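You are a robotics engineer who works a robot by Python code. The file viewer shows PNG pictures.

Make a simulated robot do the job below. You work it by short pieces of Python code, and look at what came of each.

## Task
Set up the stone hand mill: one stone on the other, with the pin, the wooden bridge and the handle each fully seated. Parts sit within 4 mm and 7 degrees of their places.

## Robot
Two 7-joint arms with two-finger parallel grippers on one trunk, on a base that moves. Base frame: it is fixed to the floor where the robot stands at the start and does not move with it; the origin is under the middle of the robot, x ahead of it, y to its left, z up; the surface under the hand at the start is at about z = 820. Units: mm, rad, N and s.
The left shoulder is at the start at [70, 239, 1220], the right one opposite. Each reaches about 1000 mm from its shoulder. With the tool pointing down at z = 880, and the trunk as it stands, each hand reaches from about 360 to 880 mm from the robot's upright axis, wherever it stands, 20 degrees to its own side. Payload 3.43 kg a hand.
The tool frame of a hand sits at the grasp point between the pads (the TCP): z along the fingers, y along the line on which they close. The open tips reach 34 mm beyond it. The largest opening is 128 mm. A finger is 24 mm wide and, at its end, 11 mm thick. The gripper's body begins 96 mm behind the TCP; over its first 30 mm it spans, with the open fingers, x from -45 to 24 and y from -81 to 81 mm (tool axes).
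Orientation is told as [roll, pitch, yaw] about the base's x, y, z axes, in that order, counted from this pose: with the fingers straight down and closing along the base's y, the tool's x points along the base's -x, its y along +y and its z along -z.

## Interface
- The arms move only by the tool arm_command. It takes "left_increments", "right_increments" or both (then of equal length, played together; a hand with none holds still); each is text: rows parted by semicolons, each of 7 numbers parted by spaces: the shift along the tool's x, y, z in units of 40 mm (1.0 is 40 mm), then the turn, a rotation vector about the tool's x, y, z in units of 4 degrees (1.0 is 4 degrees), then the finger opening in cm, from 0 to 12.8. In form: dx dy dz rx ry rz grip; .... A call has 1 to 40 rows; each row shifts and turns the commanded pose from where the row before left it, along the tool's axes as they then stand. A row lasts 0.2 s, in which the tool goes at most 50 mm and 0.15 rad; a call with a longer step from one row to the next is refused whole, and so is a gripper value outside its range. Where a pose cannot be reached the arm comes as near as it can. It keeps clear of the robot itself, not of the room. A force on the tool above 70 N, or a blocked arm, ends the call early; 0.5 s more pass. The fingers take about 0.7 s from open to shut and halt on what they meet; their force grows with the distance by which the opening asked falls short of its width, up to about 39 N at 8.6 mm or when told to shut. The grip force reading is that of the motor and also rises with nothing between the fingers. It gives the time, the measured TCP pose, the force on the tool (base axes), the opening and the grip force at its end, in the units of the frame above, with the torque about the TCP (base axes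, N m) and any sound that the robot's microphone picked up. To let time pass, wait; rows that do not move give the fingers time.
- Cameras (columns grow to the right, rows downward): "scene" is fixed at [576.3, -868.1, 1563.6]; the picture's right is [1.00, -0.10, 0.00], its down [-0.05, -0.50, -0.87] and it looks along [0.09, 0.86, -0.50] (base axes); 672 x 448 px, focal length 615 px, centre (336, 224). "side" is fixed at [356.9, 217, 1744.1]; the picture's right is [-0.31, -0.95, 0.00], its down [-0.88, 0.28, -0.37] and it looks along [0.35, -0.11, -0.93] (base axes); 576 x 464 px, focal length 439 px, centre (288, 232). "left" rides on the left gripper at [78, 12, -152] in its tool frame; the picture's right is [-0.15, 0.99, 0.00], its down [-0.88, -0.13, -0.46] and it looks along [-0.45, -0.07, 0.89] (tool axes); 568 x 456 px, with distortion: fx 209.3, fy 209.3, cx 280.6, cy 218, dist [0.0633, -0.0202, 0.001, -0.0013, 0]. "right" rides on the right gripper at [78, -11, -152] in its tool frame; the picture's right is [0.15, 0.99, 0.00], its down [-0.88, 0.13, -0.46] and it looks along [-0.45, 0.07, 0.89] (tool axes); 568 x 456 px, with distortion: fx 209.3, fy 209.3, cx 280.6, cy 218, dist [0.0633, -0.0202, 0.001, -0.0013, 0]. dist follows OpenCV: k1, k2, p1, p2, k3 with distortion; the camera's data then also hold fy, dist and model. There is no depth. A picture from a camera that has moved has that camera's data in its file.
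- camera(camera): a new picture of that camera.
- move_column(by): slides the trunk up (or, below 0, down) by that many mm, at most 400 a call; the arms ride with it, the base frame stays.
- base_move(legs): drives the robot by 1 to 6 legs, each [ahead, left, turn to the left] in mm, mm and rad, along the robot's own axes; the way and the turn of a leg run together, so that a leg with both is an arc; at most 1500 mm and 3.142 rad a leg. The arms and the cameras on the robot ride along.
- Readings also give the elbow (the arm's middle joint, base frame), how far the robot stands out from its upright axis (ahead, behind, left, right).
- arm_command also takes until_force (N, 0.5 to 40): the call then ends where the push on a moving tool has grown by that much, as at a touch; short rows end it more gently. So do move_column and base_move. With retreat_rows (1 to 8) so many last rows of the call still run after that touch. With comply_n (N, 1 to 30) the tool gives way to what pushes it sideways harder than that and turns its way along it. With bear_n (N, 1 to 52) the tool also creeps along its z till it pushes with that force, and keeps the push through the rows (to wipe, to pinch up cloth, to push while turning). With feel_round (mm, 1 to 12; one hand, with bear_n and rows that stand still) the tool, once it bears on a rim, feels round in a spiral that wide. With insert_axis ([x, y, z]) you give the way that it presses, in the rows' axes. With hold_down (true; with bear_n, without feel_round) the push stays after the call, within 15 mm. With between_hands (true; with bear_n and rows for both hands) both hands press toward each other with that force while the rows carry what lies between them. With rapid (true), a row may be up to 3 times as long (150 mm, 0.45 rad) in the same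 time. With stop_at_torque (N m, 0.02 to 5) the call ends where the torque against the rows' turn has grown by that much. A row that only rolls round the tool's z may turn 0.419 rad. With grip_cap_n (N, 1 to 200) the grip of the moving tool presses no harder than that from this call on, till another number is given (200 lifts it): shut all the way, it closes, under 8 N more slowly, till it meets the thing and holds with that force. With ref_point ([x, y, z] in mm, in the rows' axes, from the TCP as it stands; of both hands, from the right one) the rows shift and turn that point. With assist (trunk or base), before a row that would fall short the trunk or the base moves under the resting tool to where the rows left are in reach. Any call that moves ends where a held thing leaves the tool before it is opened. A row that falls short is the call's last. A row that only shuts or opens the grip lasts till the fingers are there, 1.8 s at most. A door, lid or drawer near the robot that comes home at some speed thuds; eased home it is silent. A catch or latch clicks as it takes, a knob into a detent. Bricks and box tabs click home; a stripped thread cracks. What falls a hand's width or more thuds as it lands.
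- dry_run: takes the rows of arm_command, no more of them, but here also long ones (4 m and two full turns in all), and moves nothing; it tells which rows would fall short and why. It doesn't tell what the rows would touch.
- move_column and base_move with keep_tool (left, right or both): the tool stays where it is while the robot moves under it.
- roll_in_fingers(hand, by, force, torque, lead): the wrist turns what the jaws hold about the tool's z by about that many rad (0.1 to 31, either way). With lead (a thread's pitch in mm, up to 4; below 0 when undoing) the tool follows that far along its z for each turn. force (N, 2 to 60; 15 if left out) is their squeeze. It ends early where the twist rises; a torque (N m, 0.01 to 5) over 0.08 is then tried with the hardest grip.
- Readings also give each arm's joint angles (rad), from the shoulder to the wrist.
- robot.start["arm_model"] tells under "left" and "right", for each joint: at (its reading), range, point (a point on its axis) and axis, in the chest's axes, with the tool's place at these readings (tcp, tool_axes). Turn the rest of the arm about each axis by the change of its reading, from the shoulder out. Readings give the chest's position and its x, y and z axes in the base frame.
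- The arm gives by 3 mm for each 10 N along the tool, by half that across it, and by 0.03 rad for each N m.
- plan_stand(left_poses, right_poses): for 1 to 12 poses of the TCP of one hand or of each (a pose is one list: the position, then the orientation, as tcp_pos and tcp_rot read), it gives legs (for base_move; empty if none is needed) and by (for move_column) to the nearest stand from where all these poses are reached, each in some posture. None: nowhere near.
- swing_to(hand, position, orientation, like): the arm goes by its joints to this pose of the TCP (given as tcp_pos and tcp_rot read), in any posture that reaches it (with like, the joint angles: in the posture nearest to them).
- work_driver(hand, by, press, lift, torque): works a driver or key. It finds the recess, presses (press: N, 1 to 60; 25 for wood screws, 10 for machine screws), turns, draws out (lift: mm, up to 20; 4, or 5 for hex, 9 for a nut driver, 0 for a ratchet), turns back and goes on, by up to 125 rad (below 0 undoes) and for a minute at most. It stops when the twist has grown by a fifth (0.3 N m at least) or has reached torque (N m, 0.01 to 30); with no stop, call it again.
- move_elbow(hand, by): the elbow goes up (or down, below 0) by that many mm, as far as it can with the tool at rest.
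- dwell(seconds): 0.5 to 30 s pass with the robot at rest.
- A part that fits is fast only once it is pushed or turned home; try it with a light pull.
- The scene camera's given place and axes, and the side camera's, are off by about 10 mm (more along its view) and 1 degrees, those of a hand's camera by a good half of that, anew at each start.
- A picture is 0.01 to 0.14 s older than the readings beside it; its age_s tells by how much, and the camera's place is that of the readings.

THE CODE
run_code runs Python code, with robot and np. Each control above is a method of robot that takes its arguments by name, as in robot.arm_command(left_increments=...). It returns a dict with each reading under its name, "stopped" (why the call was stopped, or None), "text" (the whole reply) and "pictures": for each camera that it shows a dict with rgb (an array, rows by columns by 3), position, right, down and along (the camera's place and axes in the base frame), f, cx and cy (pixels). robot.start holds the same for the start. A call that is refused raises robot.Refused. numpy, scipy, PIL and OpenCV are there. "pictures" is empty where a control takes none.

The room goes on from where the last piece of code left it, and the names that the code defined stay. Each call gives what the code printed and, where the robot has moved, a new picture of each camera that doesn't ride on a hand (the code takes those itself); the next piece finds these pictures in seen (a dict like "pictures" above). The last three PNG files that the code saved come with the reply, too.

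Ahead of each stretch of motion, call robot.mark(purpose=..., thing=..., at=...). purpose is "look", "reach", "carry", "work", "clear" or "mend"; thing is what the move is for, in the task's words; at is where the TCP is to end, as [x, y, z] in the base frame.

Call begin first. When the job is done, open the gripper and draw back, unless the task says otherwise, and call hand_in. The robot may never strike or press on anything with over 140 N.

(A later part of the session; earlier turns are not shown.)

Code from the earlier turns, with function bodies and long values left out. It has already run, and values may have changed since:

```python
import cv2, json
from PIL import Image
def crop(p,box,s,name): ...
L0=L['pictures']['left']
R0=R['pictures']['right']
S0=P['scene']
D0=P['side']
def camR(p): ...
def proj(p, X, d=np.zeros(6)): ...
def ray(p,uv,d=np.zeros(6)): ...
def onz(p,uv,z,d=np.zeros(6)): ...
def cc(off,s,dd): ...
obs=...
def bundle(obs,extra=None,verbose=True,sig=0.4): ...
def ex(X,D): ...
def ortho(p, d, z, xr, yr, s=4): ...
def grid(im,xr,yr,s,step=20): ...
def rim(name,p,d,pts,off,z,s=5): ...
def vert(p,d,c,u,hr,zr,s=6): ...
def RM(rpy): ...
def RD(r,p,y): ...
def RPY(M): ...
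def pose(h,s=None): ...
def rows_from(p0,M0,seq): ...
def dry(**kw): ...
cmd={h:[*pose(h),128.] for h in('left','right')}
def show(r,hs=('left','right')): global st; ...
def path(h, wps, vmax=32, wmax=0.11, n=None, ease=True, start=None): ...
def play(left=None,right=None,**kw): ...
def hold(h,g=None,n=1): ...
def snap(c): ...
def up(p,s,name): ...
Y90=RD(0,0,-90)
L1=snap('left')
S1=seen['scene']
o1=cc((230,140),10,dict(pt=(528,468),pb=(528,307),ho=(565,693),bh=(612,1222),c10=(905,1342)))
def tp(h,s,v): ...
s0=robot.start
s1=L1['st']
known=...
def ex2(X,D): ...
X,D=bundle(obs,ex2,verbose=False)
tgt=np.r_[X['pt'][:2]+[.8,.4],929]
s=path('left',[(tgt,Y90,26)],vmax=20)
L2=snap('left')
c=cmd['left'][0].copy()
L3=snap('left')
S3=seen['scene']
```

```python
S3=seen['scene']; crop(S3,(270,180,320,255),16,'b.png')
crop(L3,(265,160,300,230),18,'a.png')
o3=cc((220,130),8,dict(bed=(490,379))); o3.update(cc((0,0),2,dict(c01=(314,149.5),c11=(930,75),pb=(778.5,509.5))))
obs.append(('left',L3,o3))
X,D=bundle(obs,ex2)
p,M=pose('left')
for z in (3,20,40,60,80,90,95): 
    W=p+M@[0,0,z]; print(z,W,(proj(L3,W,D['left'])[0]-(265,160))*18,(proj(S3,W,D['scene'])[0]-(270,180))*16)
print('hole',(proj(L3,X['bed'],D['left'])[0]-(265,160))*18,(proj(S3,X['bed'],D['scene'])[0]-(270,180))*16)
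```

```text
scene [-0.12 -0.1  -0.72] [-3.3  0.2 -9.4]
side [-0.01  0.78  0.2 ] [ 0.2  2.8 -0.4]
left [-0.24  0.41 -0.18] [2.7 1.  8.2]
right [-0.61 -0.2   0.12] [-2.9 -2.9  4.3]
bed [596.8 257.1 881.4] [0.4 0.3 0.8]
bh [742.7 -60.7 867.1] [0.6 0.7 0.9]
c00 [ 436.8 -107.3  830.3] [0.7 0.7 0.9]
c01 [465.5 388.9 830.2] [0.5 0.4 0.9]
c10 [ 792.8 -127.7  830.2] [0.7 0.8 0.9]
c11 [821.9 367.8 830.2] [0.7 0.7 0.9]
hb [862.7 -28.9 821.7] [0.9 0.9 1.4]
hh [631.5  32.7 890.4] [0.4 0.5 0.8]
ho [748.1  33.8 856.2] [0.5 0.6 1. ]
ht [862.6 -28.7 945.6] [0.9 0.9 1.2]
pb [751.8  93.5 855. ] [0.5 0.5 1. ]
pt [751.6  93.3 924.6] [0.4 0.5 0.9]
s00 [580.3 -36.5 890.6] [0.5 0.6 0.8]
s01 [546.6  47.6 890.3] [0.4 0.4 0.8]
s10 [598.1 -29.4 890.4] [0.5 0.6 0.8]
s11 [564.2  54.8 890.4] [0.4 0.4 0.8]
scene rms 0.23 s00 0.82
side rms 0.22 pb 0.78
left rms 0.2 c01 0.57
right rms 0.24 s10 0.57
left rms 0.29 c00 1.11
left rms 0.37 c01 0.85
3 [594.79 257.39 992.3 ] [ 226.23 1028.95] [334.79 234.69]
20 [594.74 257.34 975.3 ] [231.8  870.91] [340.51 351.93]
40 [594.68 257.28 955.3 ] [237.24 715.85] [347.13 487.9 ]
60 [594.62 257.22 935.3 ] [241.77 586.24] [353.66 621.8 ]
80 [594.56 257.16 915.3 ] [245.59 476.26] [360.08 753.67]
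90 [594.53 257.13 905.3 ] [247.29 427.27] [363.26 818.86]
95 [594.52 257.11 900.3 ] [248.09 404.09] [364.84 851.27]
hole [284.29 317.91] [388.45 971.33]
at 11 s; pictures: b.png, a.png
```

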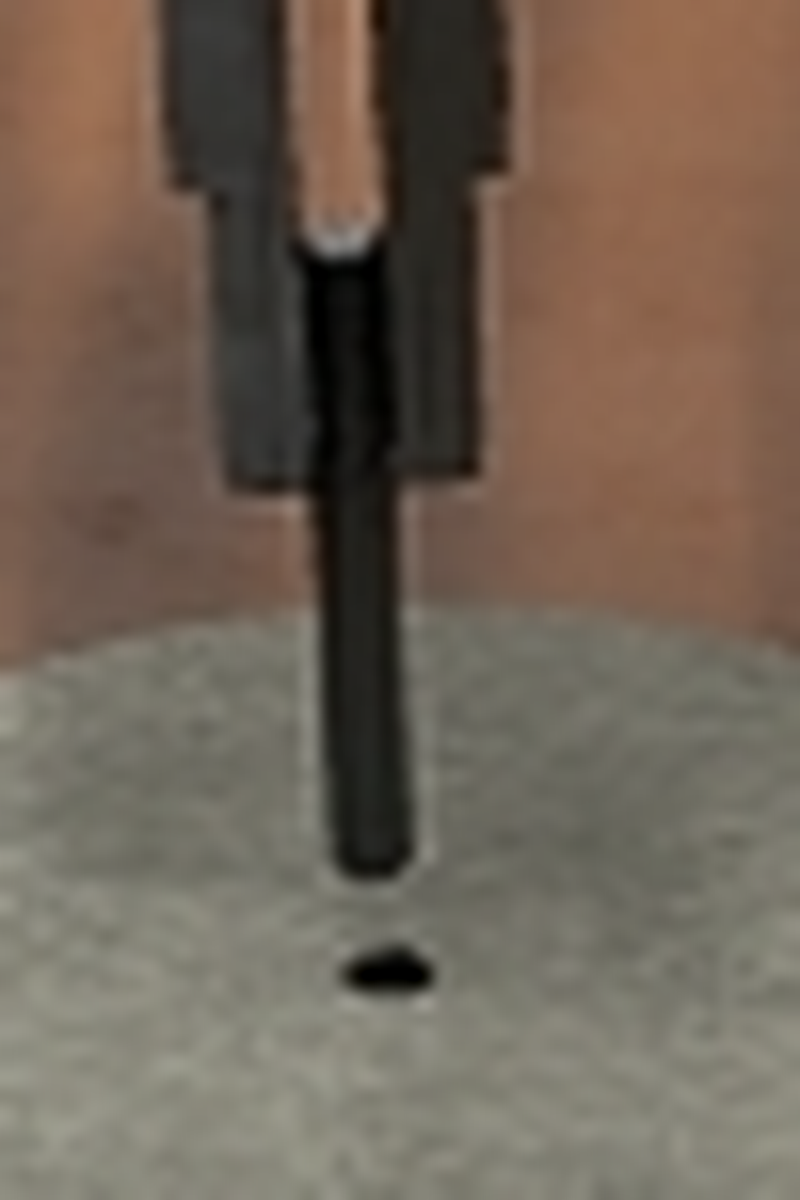

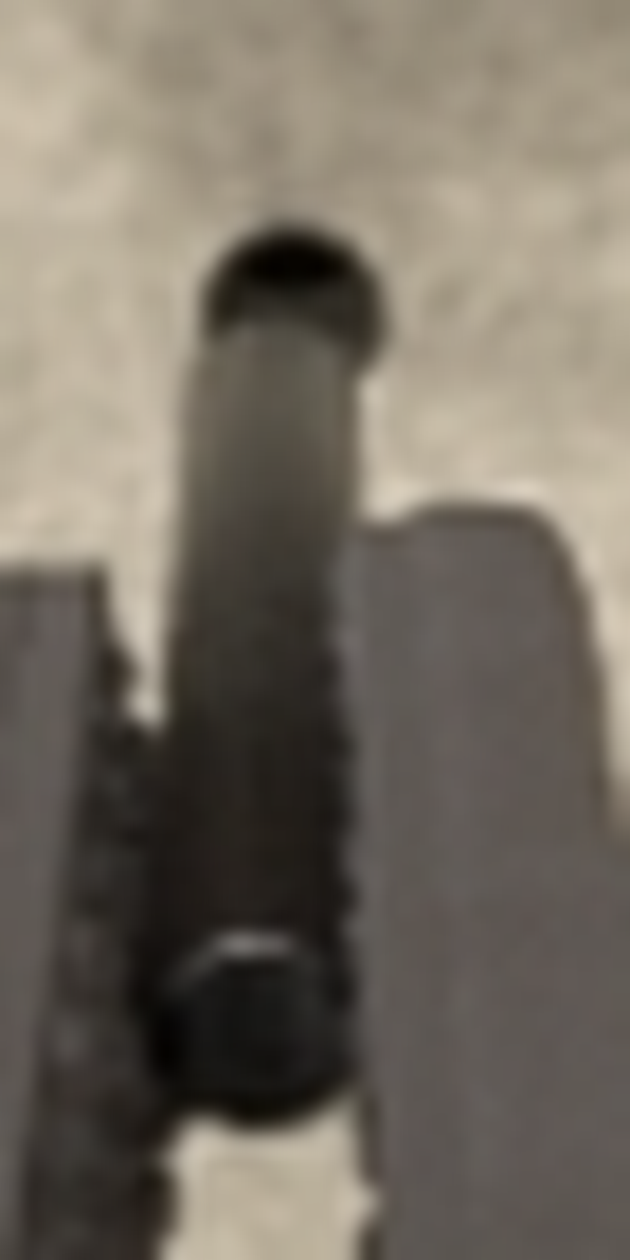

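```python
c=cmd['left'][0]+[1.5,-.2,0]
s=[(np.r_[c[:2],z],Y90,0) for z in (991,986,981,978,975,972,968,963,958,953,948,943,938,933,928)]
r=play(left=s,until_force=7)
L4=snap('left'); crop(L4,(220,130,350,270),6,'a.png'); crop(r['pictures']['scene'] if 'scene' in r['pictures'] else snap('scene'),(255,175,335,270),10,'b.png')
```

```text
STOPPED: stopped in row 14 (left hand): the force on the tool changed by as much as was asked; the commanded pose now lies on the row's line, as far along as the tool got
left [598.4 256.8 948.7] [ -0.46  -0.06 -90.01] F [-1.7, 0.2, 0.9] T [-0.04, 0.14, -0.02] w 10.7 39.1 | cmd [598.4 256.8 948.7]
  > left joints allow a turn about the tool's z of: [2.443, -3.491]
  > stopped in row 14 (left hand): the force on the tool changed by as much as was asked; the commanded pose now lies on the row's line, as far along as the tool got
t 13.9 base [-1.8, 2.9, -0.001] chest [4.9, 0.6, 1226.1]
at 14 s; pictures: scene, side, a.png, b.png
```

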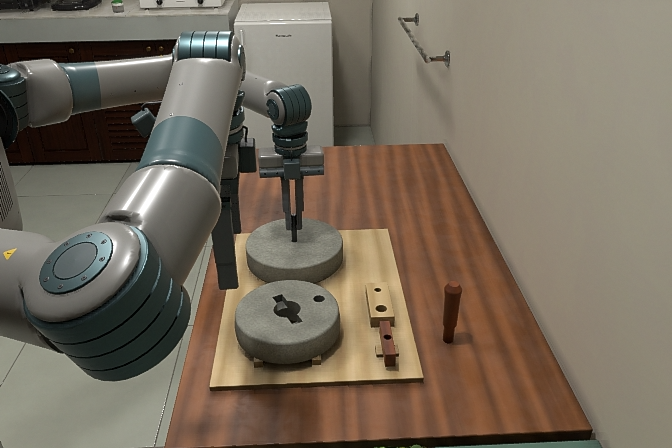

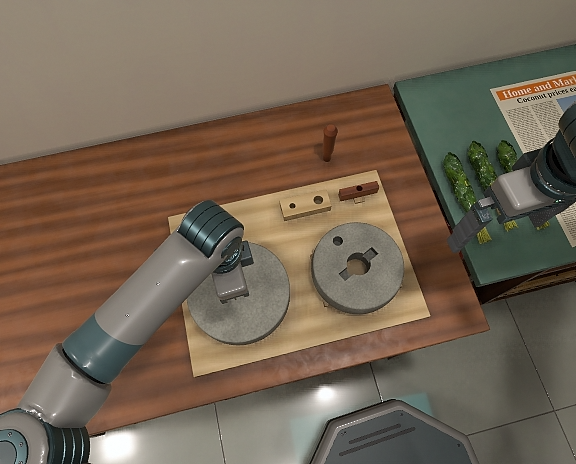

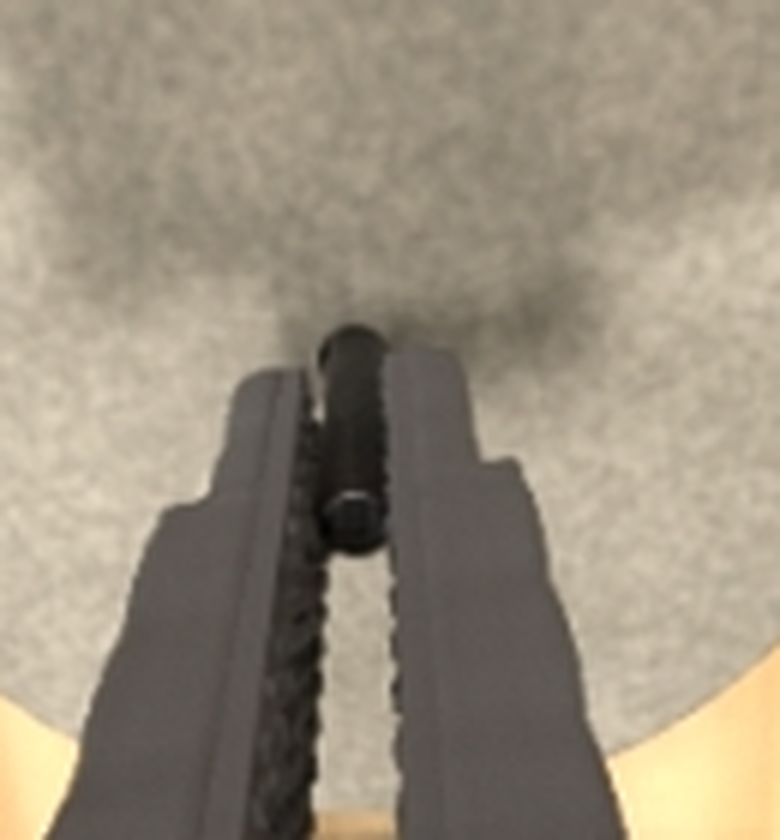

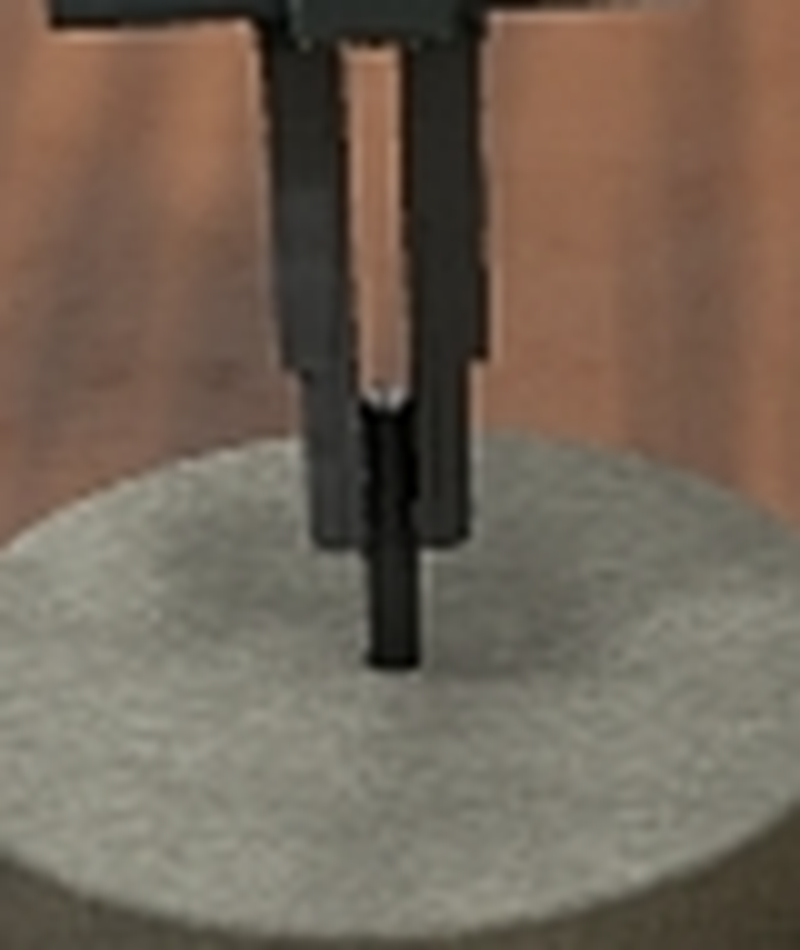

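```python
robot.mark(purpose='work',thing='pin',at=[597,257,946])
c=cmd['left'][0]+[-1.2,.1,0]
r=play(left=[(c,cmd['left'][1],0)]*5,bear_n=25)
L5=snap('left'); crop(L5,(220,130,350,270),6,'a.png')
```

```text
left [598.  256.5 948.6] [ -0.06   0.06 -90.01] F [-2.3, 2.6, 24.4] T [0.09, 0.26, 0.01] w 10.7 39.6 | cmd [598.  256.5 948.6]
  > left joints allow a turn about the tool's z of: [2.443, -3.491]
t 15.1 base [-1.8, 2.9, -0.001] chest [2.4, -0.3, 1225.7]
at 15 s; pictures: scene, side, a.png
```

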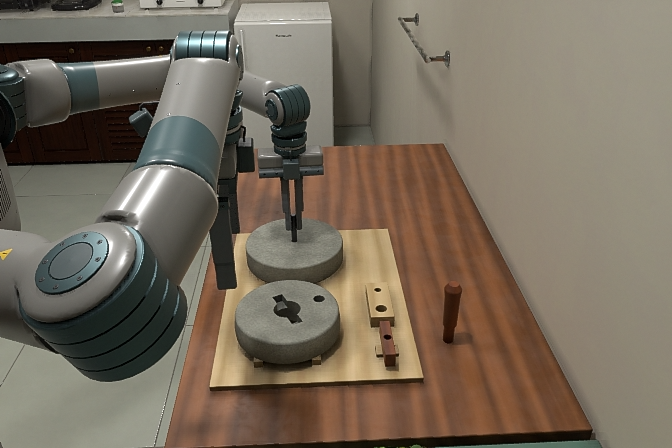

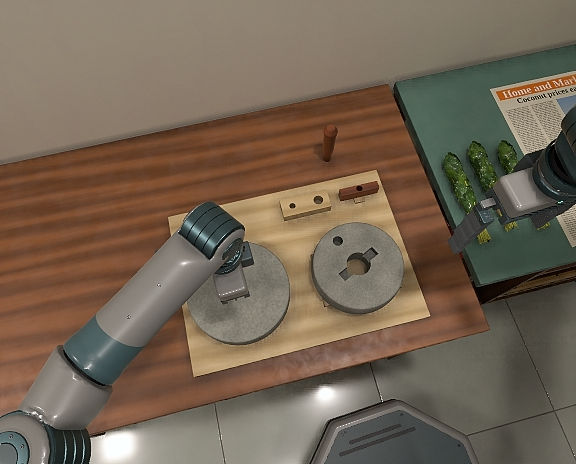

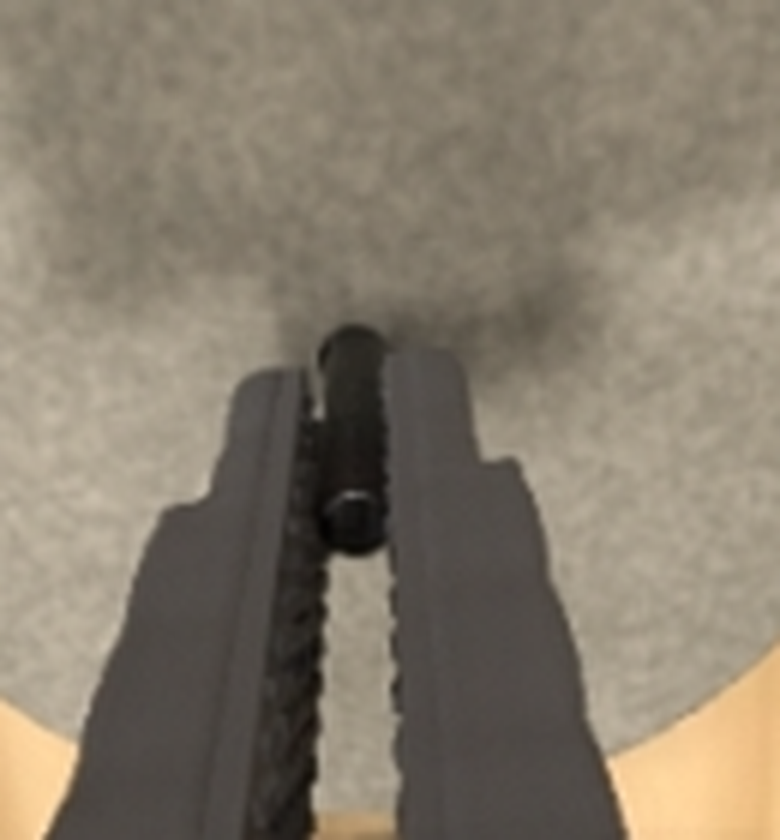

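```python
def circ(c,r,z,n=60):
    a=np.linspace(0,2*np.pi,n); return np.c_[c[0]+r*np.cos(a),c[1]+r*np.sin(a),np.full(n,z)]
def over(p,d,box,s,curves,gamma=1):
    im=np.array(Image.fromarray(p['rgb']).crop(box).resize(((box[2]-box[0])*s,(box[3]-box[1])*s),Image.BICUBIC))
    im=(255*(im/255.)**gamma).astype('u1').copy()
    cols=[(0,255,0),(255,0,0),(0,160,255),(255,255,0),(255,0,255),(0,255,255)]
    for i,W in enumerate(curves):
        uv=(proj(p,W,d)-box[:2])*s
        cv2.polylines(im,[np.round(uv*8).astype('i4')],False,cols[i%6],1,cv2.LINE_AA,3)
    return im
b=onz(L3,np.array((265,160))+np.array((293,316))/18,881.4,D['left'])[0]
im=over(L3,D['left'],(271,168,291,188),40,[circ(b,6.6,881.4),circ(b,6.4,881.4-28.3),circ(b,6.4,881.4-34)],.5)
b0=onz(L0,np.array((0,20))+np.array((1024,608))/5,881.4,D['left'])[0]
im0=over(L0,D['left'],(195,132,215,152),40,[circ(b0,6.6,881.4),circ(b0,6.4,881.4-28.3),circ(b0,6.4,881.4-34)],.5)
Image.fromarray(np.hstack([im,im0])).save('a.png')
```

```text
at 15 s; pictures: a.png
```

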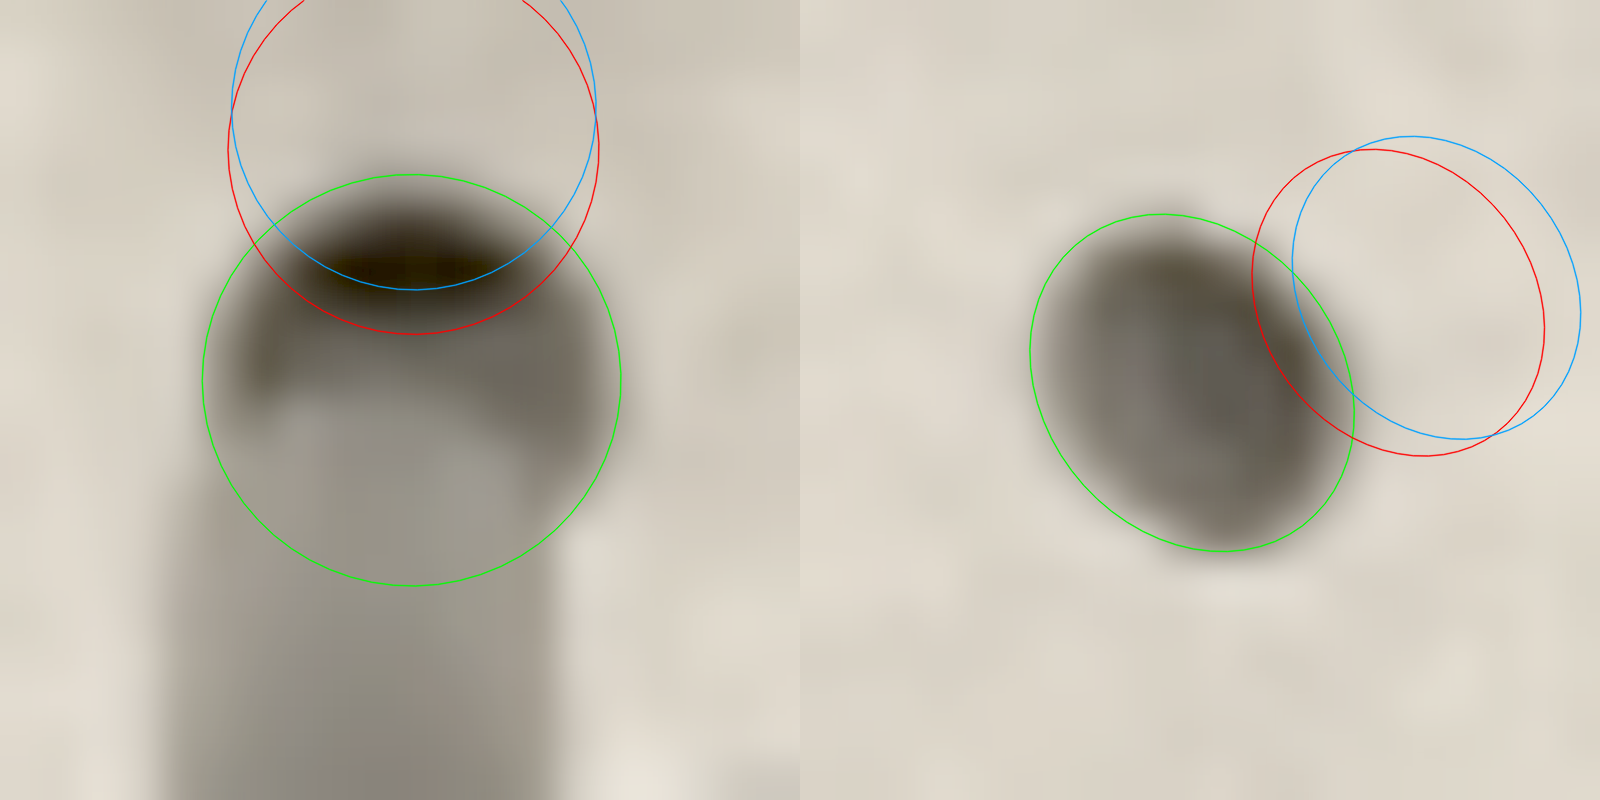

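```python
rim('runner side',D0,D['side'],[(713,770),(930,561),(1170,790),(950,997),(780,615),(1100,630)],(170,110),889)
rim('eye side',D0,D['side'],[(885,770),(940,712),(1004,775),(948,825)],(170,110),890.4)
rim('eye left',L0,D['left'],[(154,610),(200,563),(325,675),(278,718)],(0,20),890.4)
rc=np.mean([X[k][:2] for k in('s00','s01','s10','s11')],0); print(rc)
cur=[circ(rc,91.5,890.4),circ(rc,94,887),circ(rc,94,847)]
Image.fromarray(over(S0,D['scene'],(225,270,350,375),10,cur,.7)).save('a.png')
Image.fromarray(over(L0,D['left'],(0,70,145,210),8,cur,.7)).save('b.png')
Image.fromarray(over(R0,D['right'],(295,145,410,255),10,cur,.7)).save('c.png')
```

```text
runner side [572.   10.4  92.6] [-0.2 -0.2 -0.   0.1  0.3  0.1]
eye side [572.1   8.9  24.1] [ 0.1 -0.1  0.1 -0.1]
eye left [572.2   9.7  24.1] [ 0.1 -0.1  0.1 -0.1]
[572.3    9.13]
at 15 s; pictures: a.png, b.png, c.png
```

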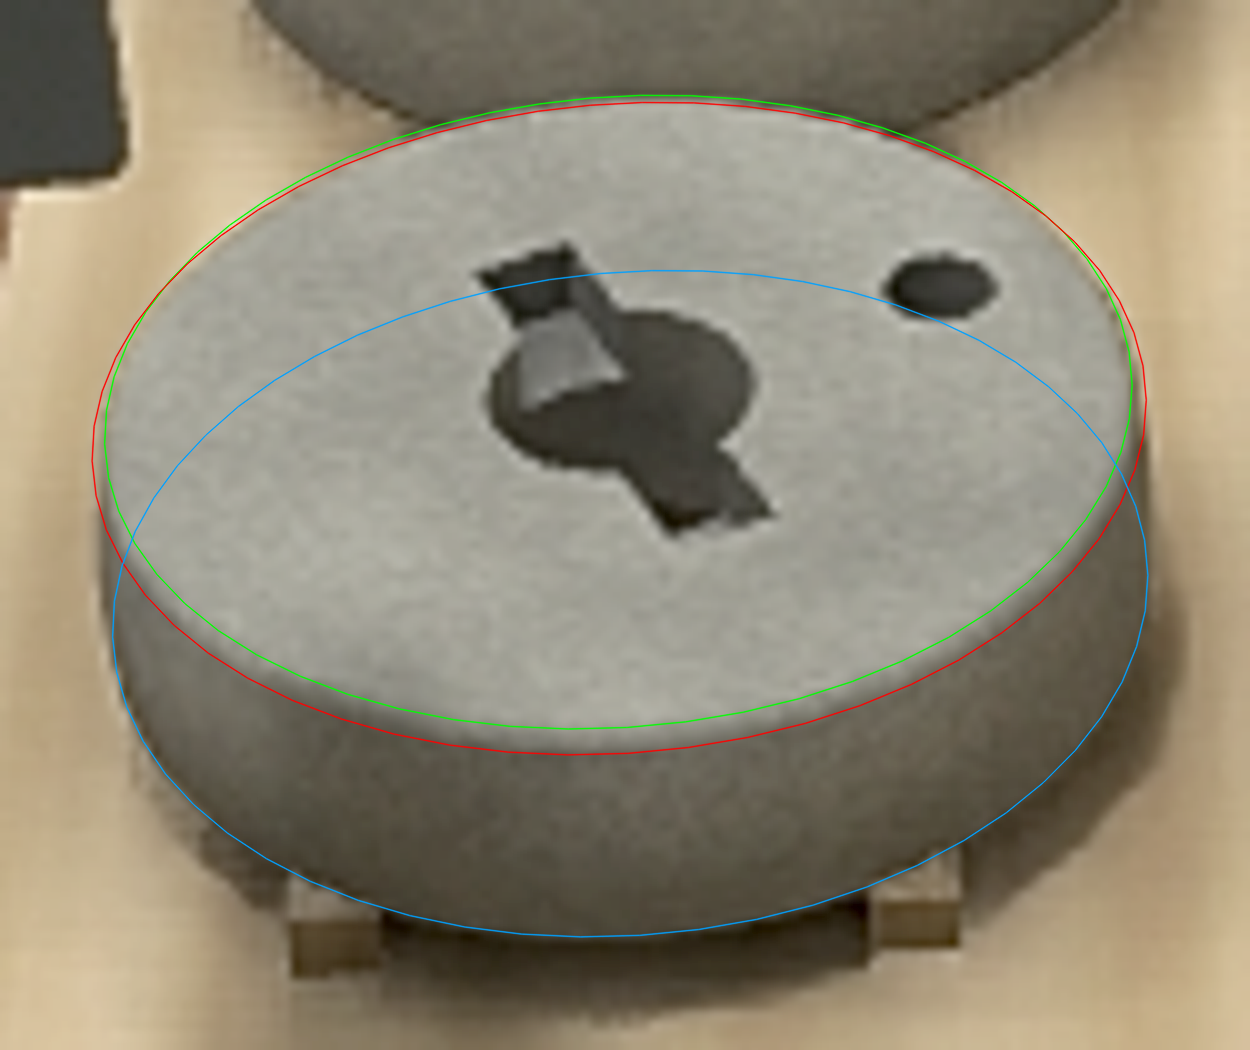

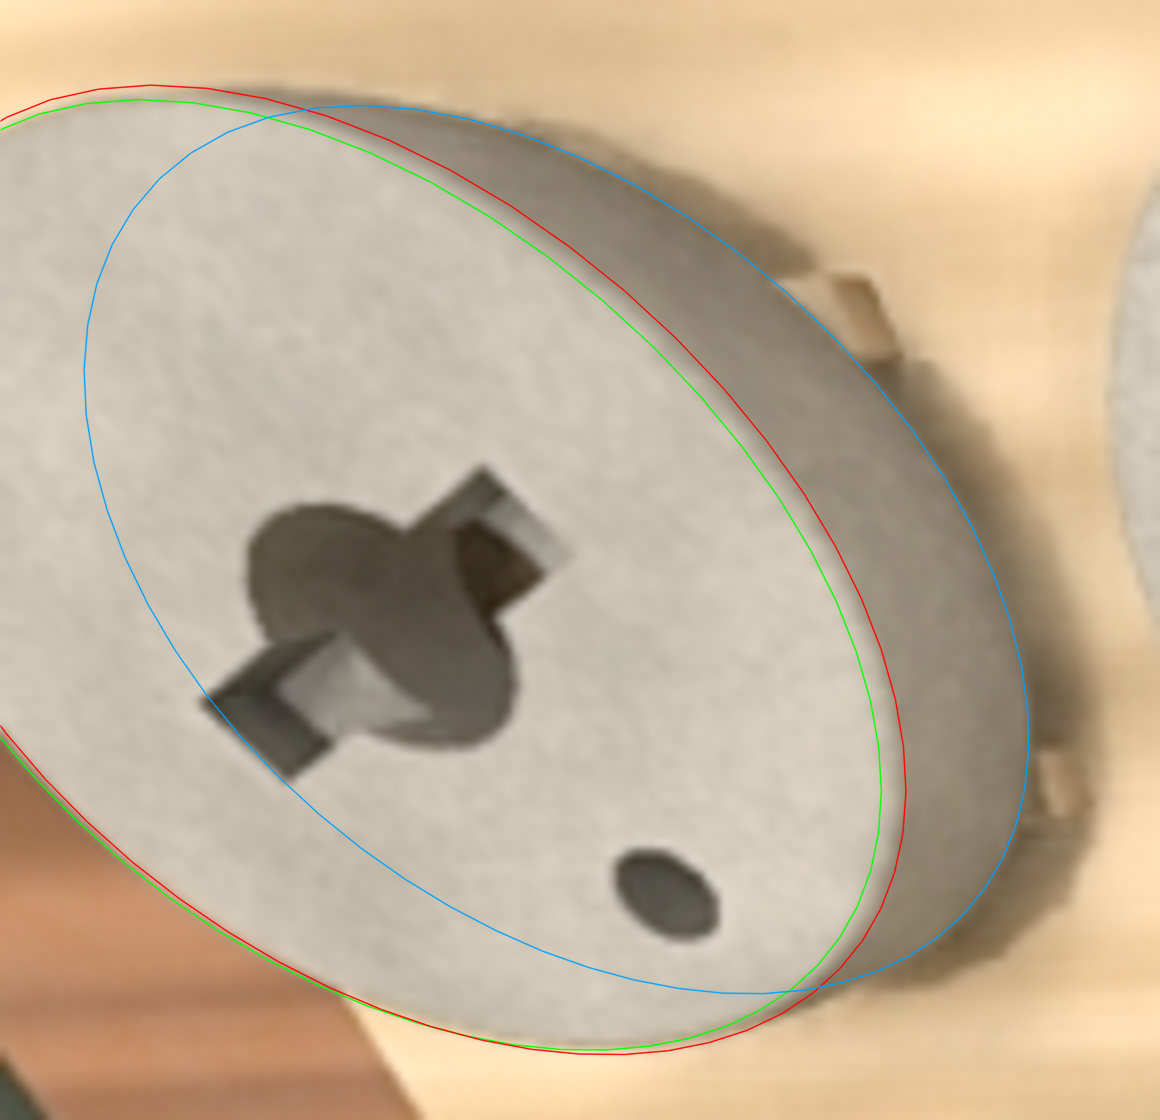

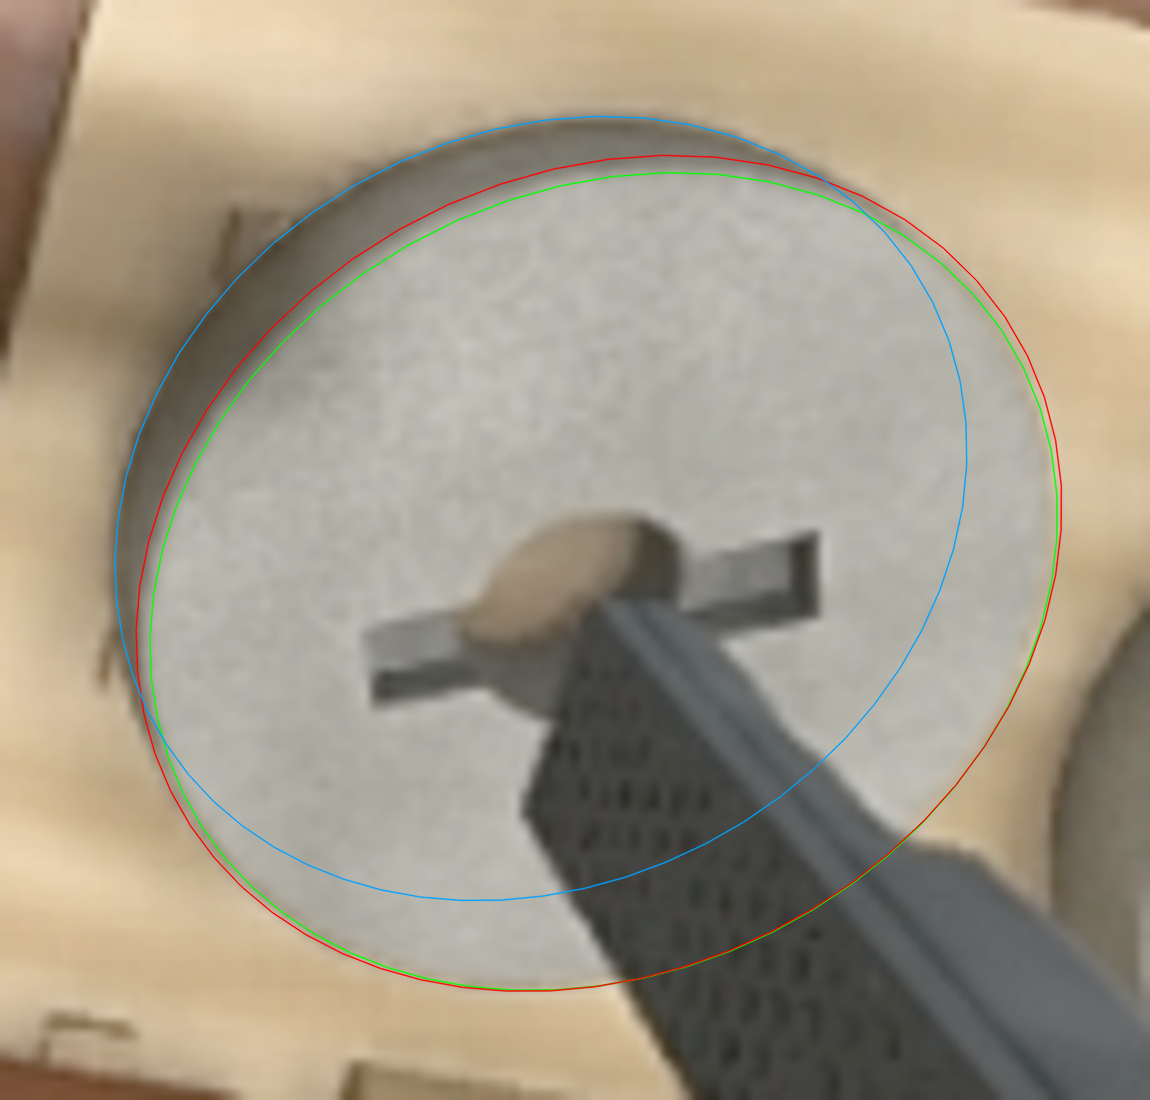

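```python
robot.mark(purpose='clear',thing='pin',at=[597,257,1000])
c=cmd['left'][0].copy()
r=play(left=hold('left',30)+path('left',[(c+[0,0,54],Y90,45)],vmax=22,start=[c,cmd['left'][1],30]))
for h in('left','right'): cmd[h][0],cmd[h][1]=pose(h)
robot.mark(purpose='reach',thing='upper stone',at=[572,111,887])
sR=path('right',[((572.3,-94,955),Y90,90)]); n=len(sR)
sL=path('left',[((590,205,1002),Y90,65),((572.3,112,955),Y90,90)],n=n)
r=play(left=sL,right=sR)
L6=snap('left'); R6=snap('right'); up(L6,2,'a.png'); up(R6,3,'b.png')
```

```text
left [596.6 256.7 990.8] [  0.29  -0.11 -89.95] F [-0.5, -0.2, 0.3] T [-0.01, 0.01, 0.0] w 44.6 0.1 | cmd [ 598.   256.5 1002.6]
  > left joints allow a turn about the tool's z of: [2.443, -3.491]
t 17.3 base [-1.8, 2.9, -0.001] chest [6.1, 0.7, 1225.7]
left [572.9 112.2 954.4] [ -0.29   0.11 -89.84] F [-0.3, 0.3, -0.9] T [-0.01, 0.01, 0.0] w 89.6 0.0 | cmd [572.3 112.  955. ]
right [570.6 -92.8 956.8] [ -0.11  -0.11 -89.84] F [0.0, -0.6, -0.5] T [0.01, 0.01, 0.02] w 90.2 0.0 | cmd [572.3 -94.  955. ]
  > left joints allow a turn about the tool's z of: [2.618, -3.316]
  > right joints allow a turn about the tool's z of: [3.142, -2.618]
t 22.2 base [-1.8, 2.9, -0.001] chest [4.1, 0.3, 1222.2]
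at 22 s; pictures: scene, side, a.png, b.png
```

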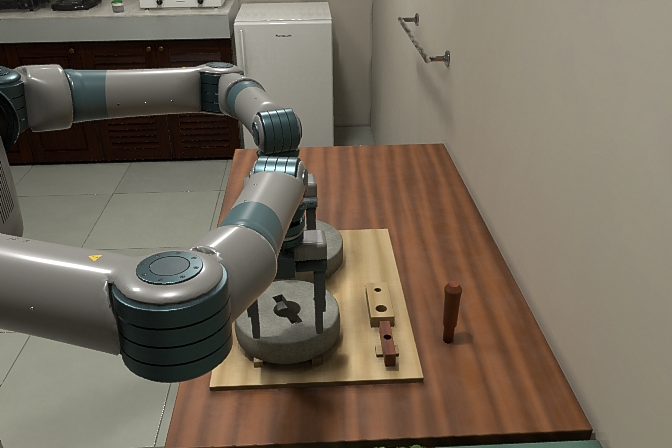

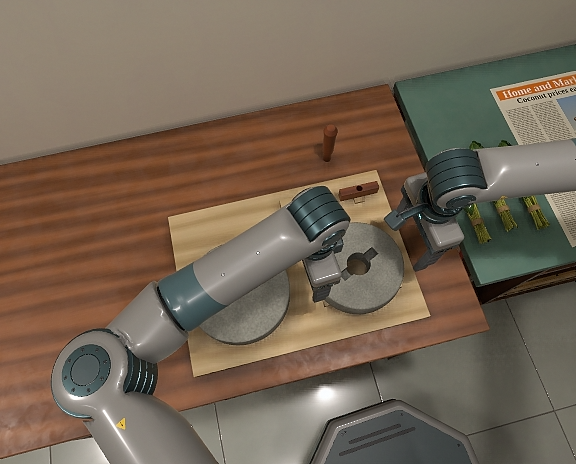

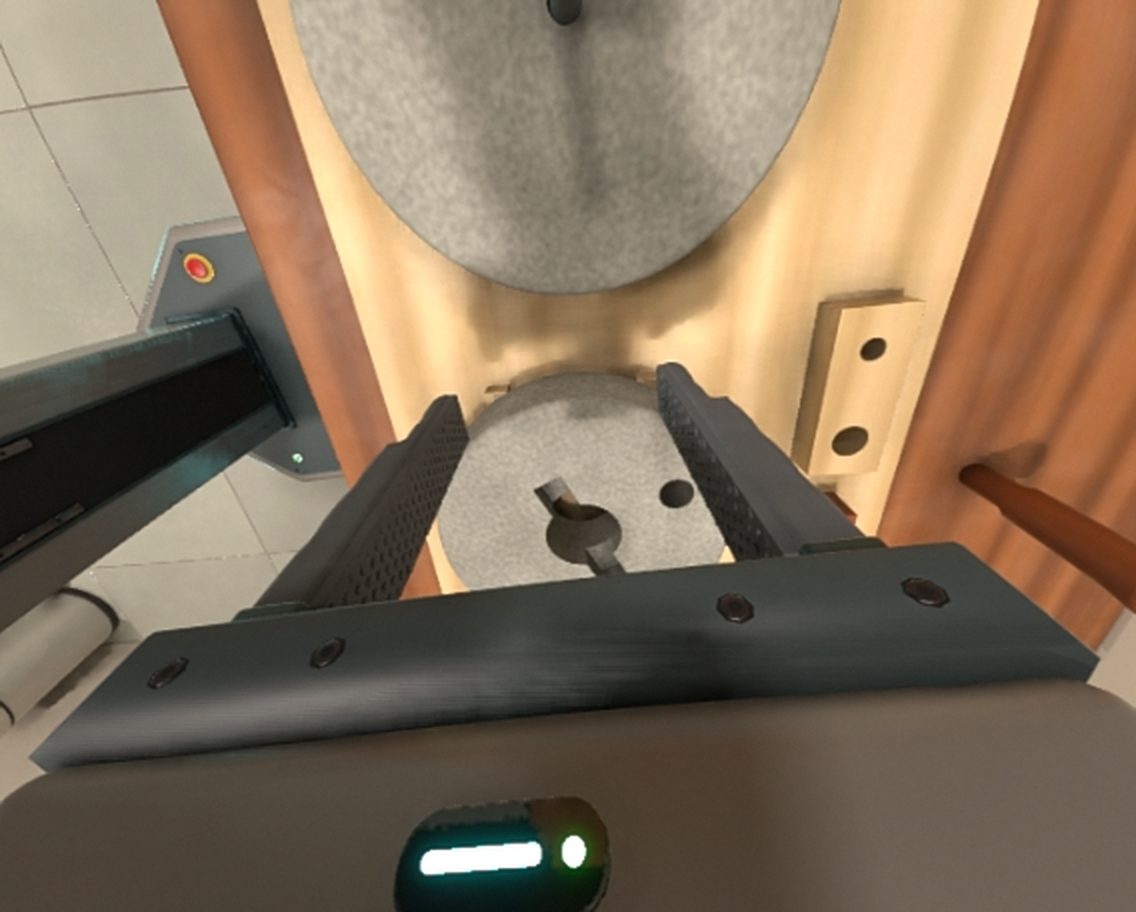

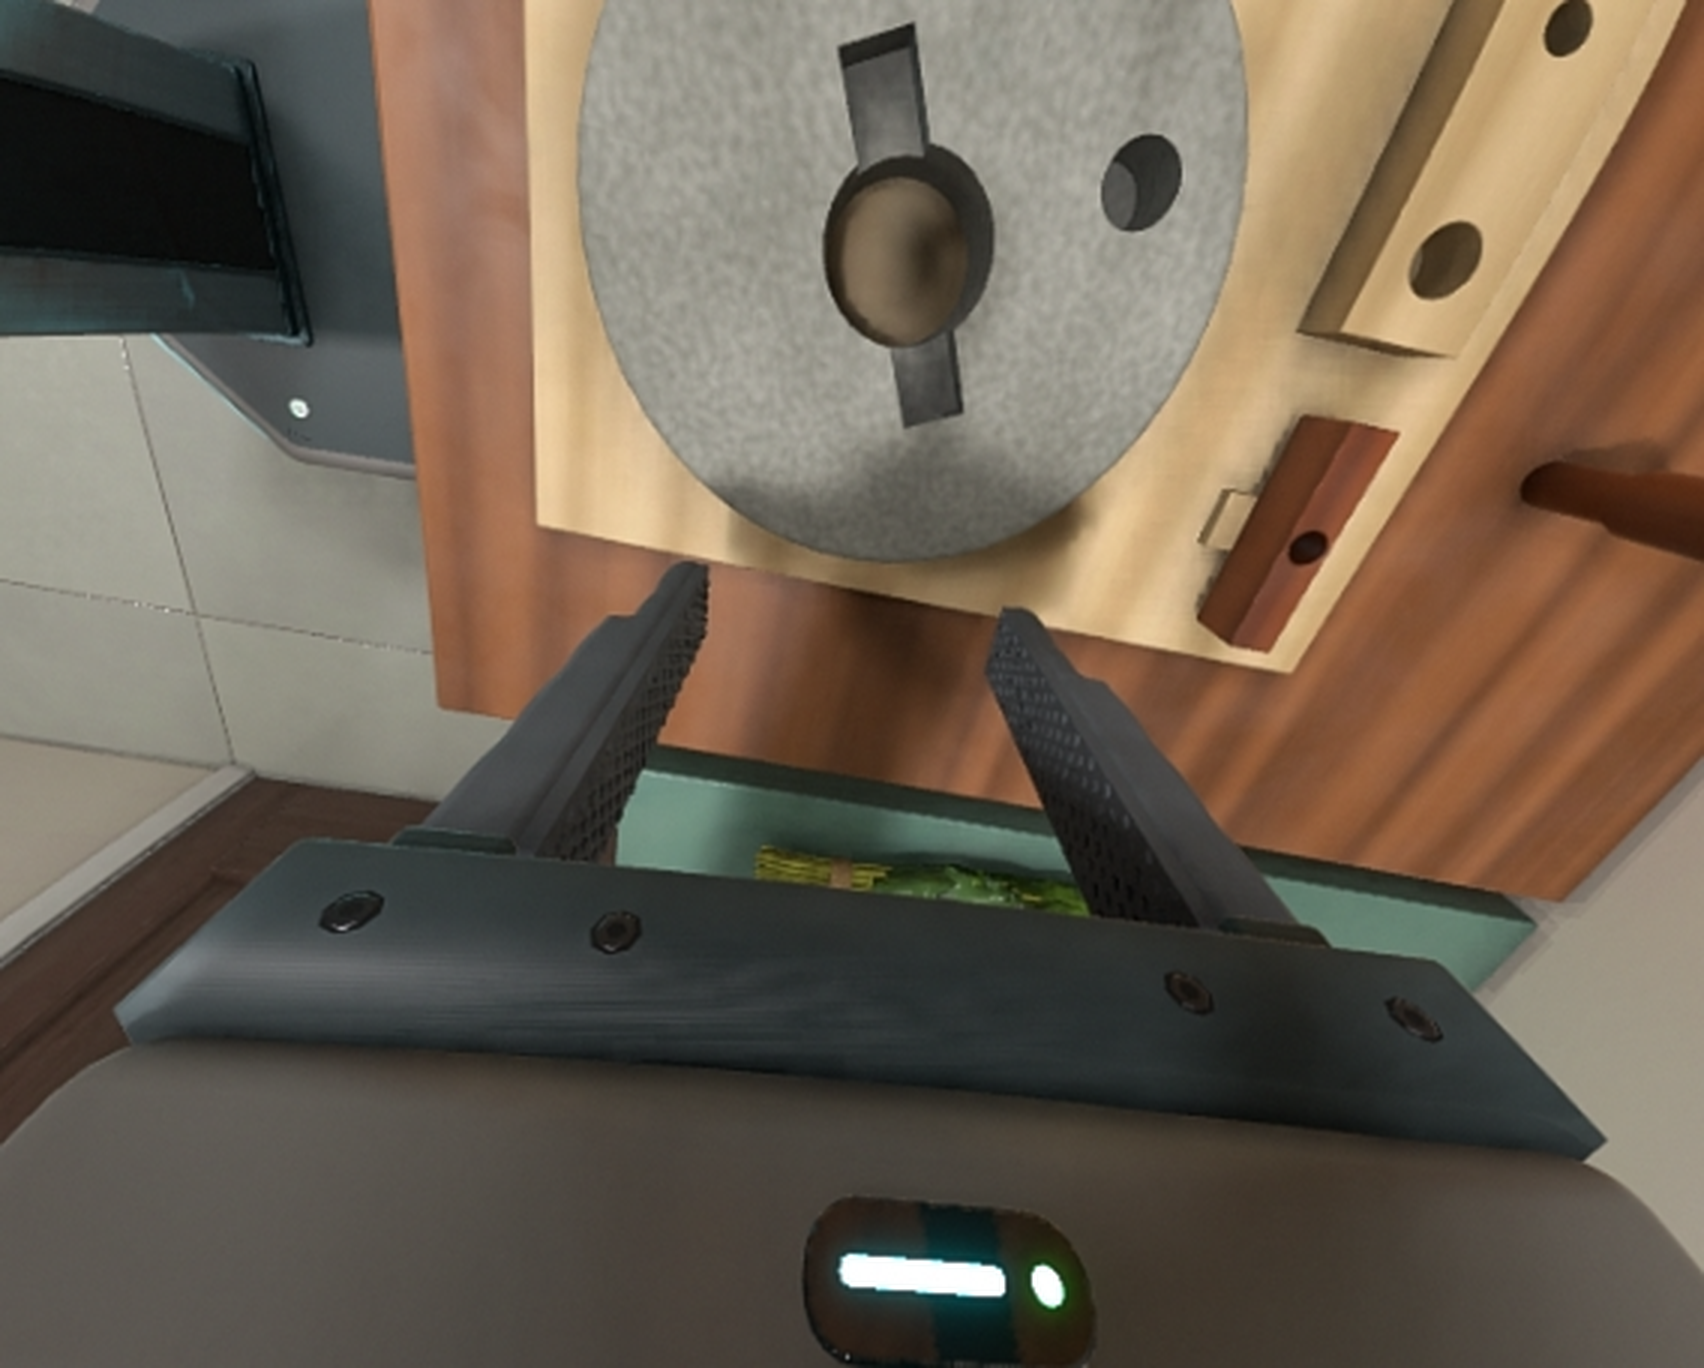

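```python
obs.append(('right',R6,cc((0,0),3,dict(s01=(838,46),s11=(916,22),s00=(904,428),s10=(963,413),hh=(1141,182),pb=(1568,27),ho=(1446,260),bh=(1308,547),c00=(538,525),c10=(1294,672)))))
obs.append(('left',L6,cc((0,0),2,dict(hh=(676.5,493),pb=(873,349),ho=(850,440),s01=(534,491),s11=(559,477)))))
s6=R6['st']
known+= [('right',R6,tp('right',s6,(12,45.1,34)),np.array((1003,607))/3),('right',R6,tp('right',s6,(-12,45.1,34)),np.array((985,674))/3),('right',R6,tp('right',s6,(12,-45.1,34)),np.array((708,565))/3)]
X,D=bundle(obs,ex2)
for c,p,W,uv in known: print(c,proj(p,W,D[c])[0]-uv)
rc=np.mean([X[k][:2] for k in('s00','s01','s10','s11')],0); print(rc)
zt=X['hh'][2]
cur=[circ(rc,91,zt),circ(rc,94,zt-3),circ(rc,24,zt),circ(rc,24,zt-46),circ(X['hh'],10.5,zt),circ(X['hh'],10.5,zt-30)]
Image.fromarray(over(R6,D['right'],(180,0,430,200),6,cur,.8)).save('a.png')
crop(R6,(385,120,485,235),12,'b.png')
```

```text
scene [-0.18 -0.07 -0.53] [-2.7  0.9 -8.3]
side [0.01 0.94 0.34] [ 2.5  2.2 -0.7]
left [-0.25  0.32 -0.05] [2.6 0.9 7.4]
right [-0.52 -0.38  0.18] [-4.3 -2.7  5.4]
bed [596.8 257.2 881.9] [0.4 0.3 0.8]
bh [743.3 -59.8 867.6] [0.4 0.4 0.8]
c00 [ 438.2 -107.8  830.9] [0.4 0.5 0.8]
c01 [465.3 388.8 830.8] [0.5 0.4 0.8]
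c10 [ 794.  -126.4  831. ] [0.6 0.5 0.8]
c11 [821.8 368.9 830.9] [0.6 0.6 0.8]
hb [863.2 -28.  822.5] [0.8 0.8 1.3]
hh [631.8  32.9 890.7] [0.3 0.3 0.6]
ho [748.4  34.6 856.6] [0.4 0.3 0.7]
ht [862.9 -27.8 946.4] [0.8 0.8 1.1]
pb [751.9  94.1 856. ] [0.4 0.3 0.7]
pt [751.8  93.8 925.2] [0.4 0.4 0.8]
s00 [580.9 -36.9 890.9] [0.3 0.4 0.7]
s01 [547.1  47.3 890.8] [0.3 0.3 0.6]
s10 [598.6 -29.7 890.7] [0.3 0.4 0.7]
s11 [564.8  54.5 890.8] [0.3 0.3 0.6]
scene rms 0.27 s00 0.98
side rms 0.24 pb 0.8
left rms 0.24 c01 0.81
right rms 0.26 pt 0.52
left rms 0.39 c00 1.43
left rms 0.47 c01 0.84
right rms 0.33 c10 1.11
left rms 0.43 s01 0.94
left [ 1.49 -0.22]
left [1.27 0.39]
left [0.25 0.19]
left [-0.29 -0.33]
left [-0.04  0.55]
right [ 1.04 -0.97]
right [0.22 0.2 ]
scene [0.72 0.04]
scene [0.35 0.39]
scene [-0.61  0.31]
right [-2.51  0.05]
right [-2.87  0.16]
right [-1.66  0.19]
[572.84   8.82]
at 22 s; pictures: a.png, b.png
```

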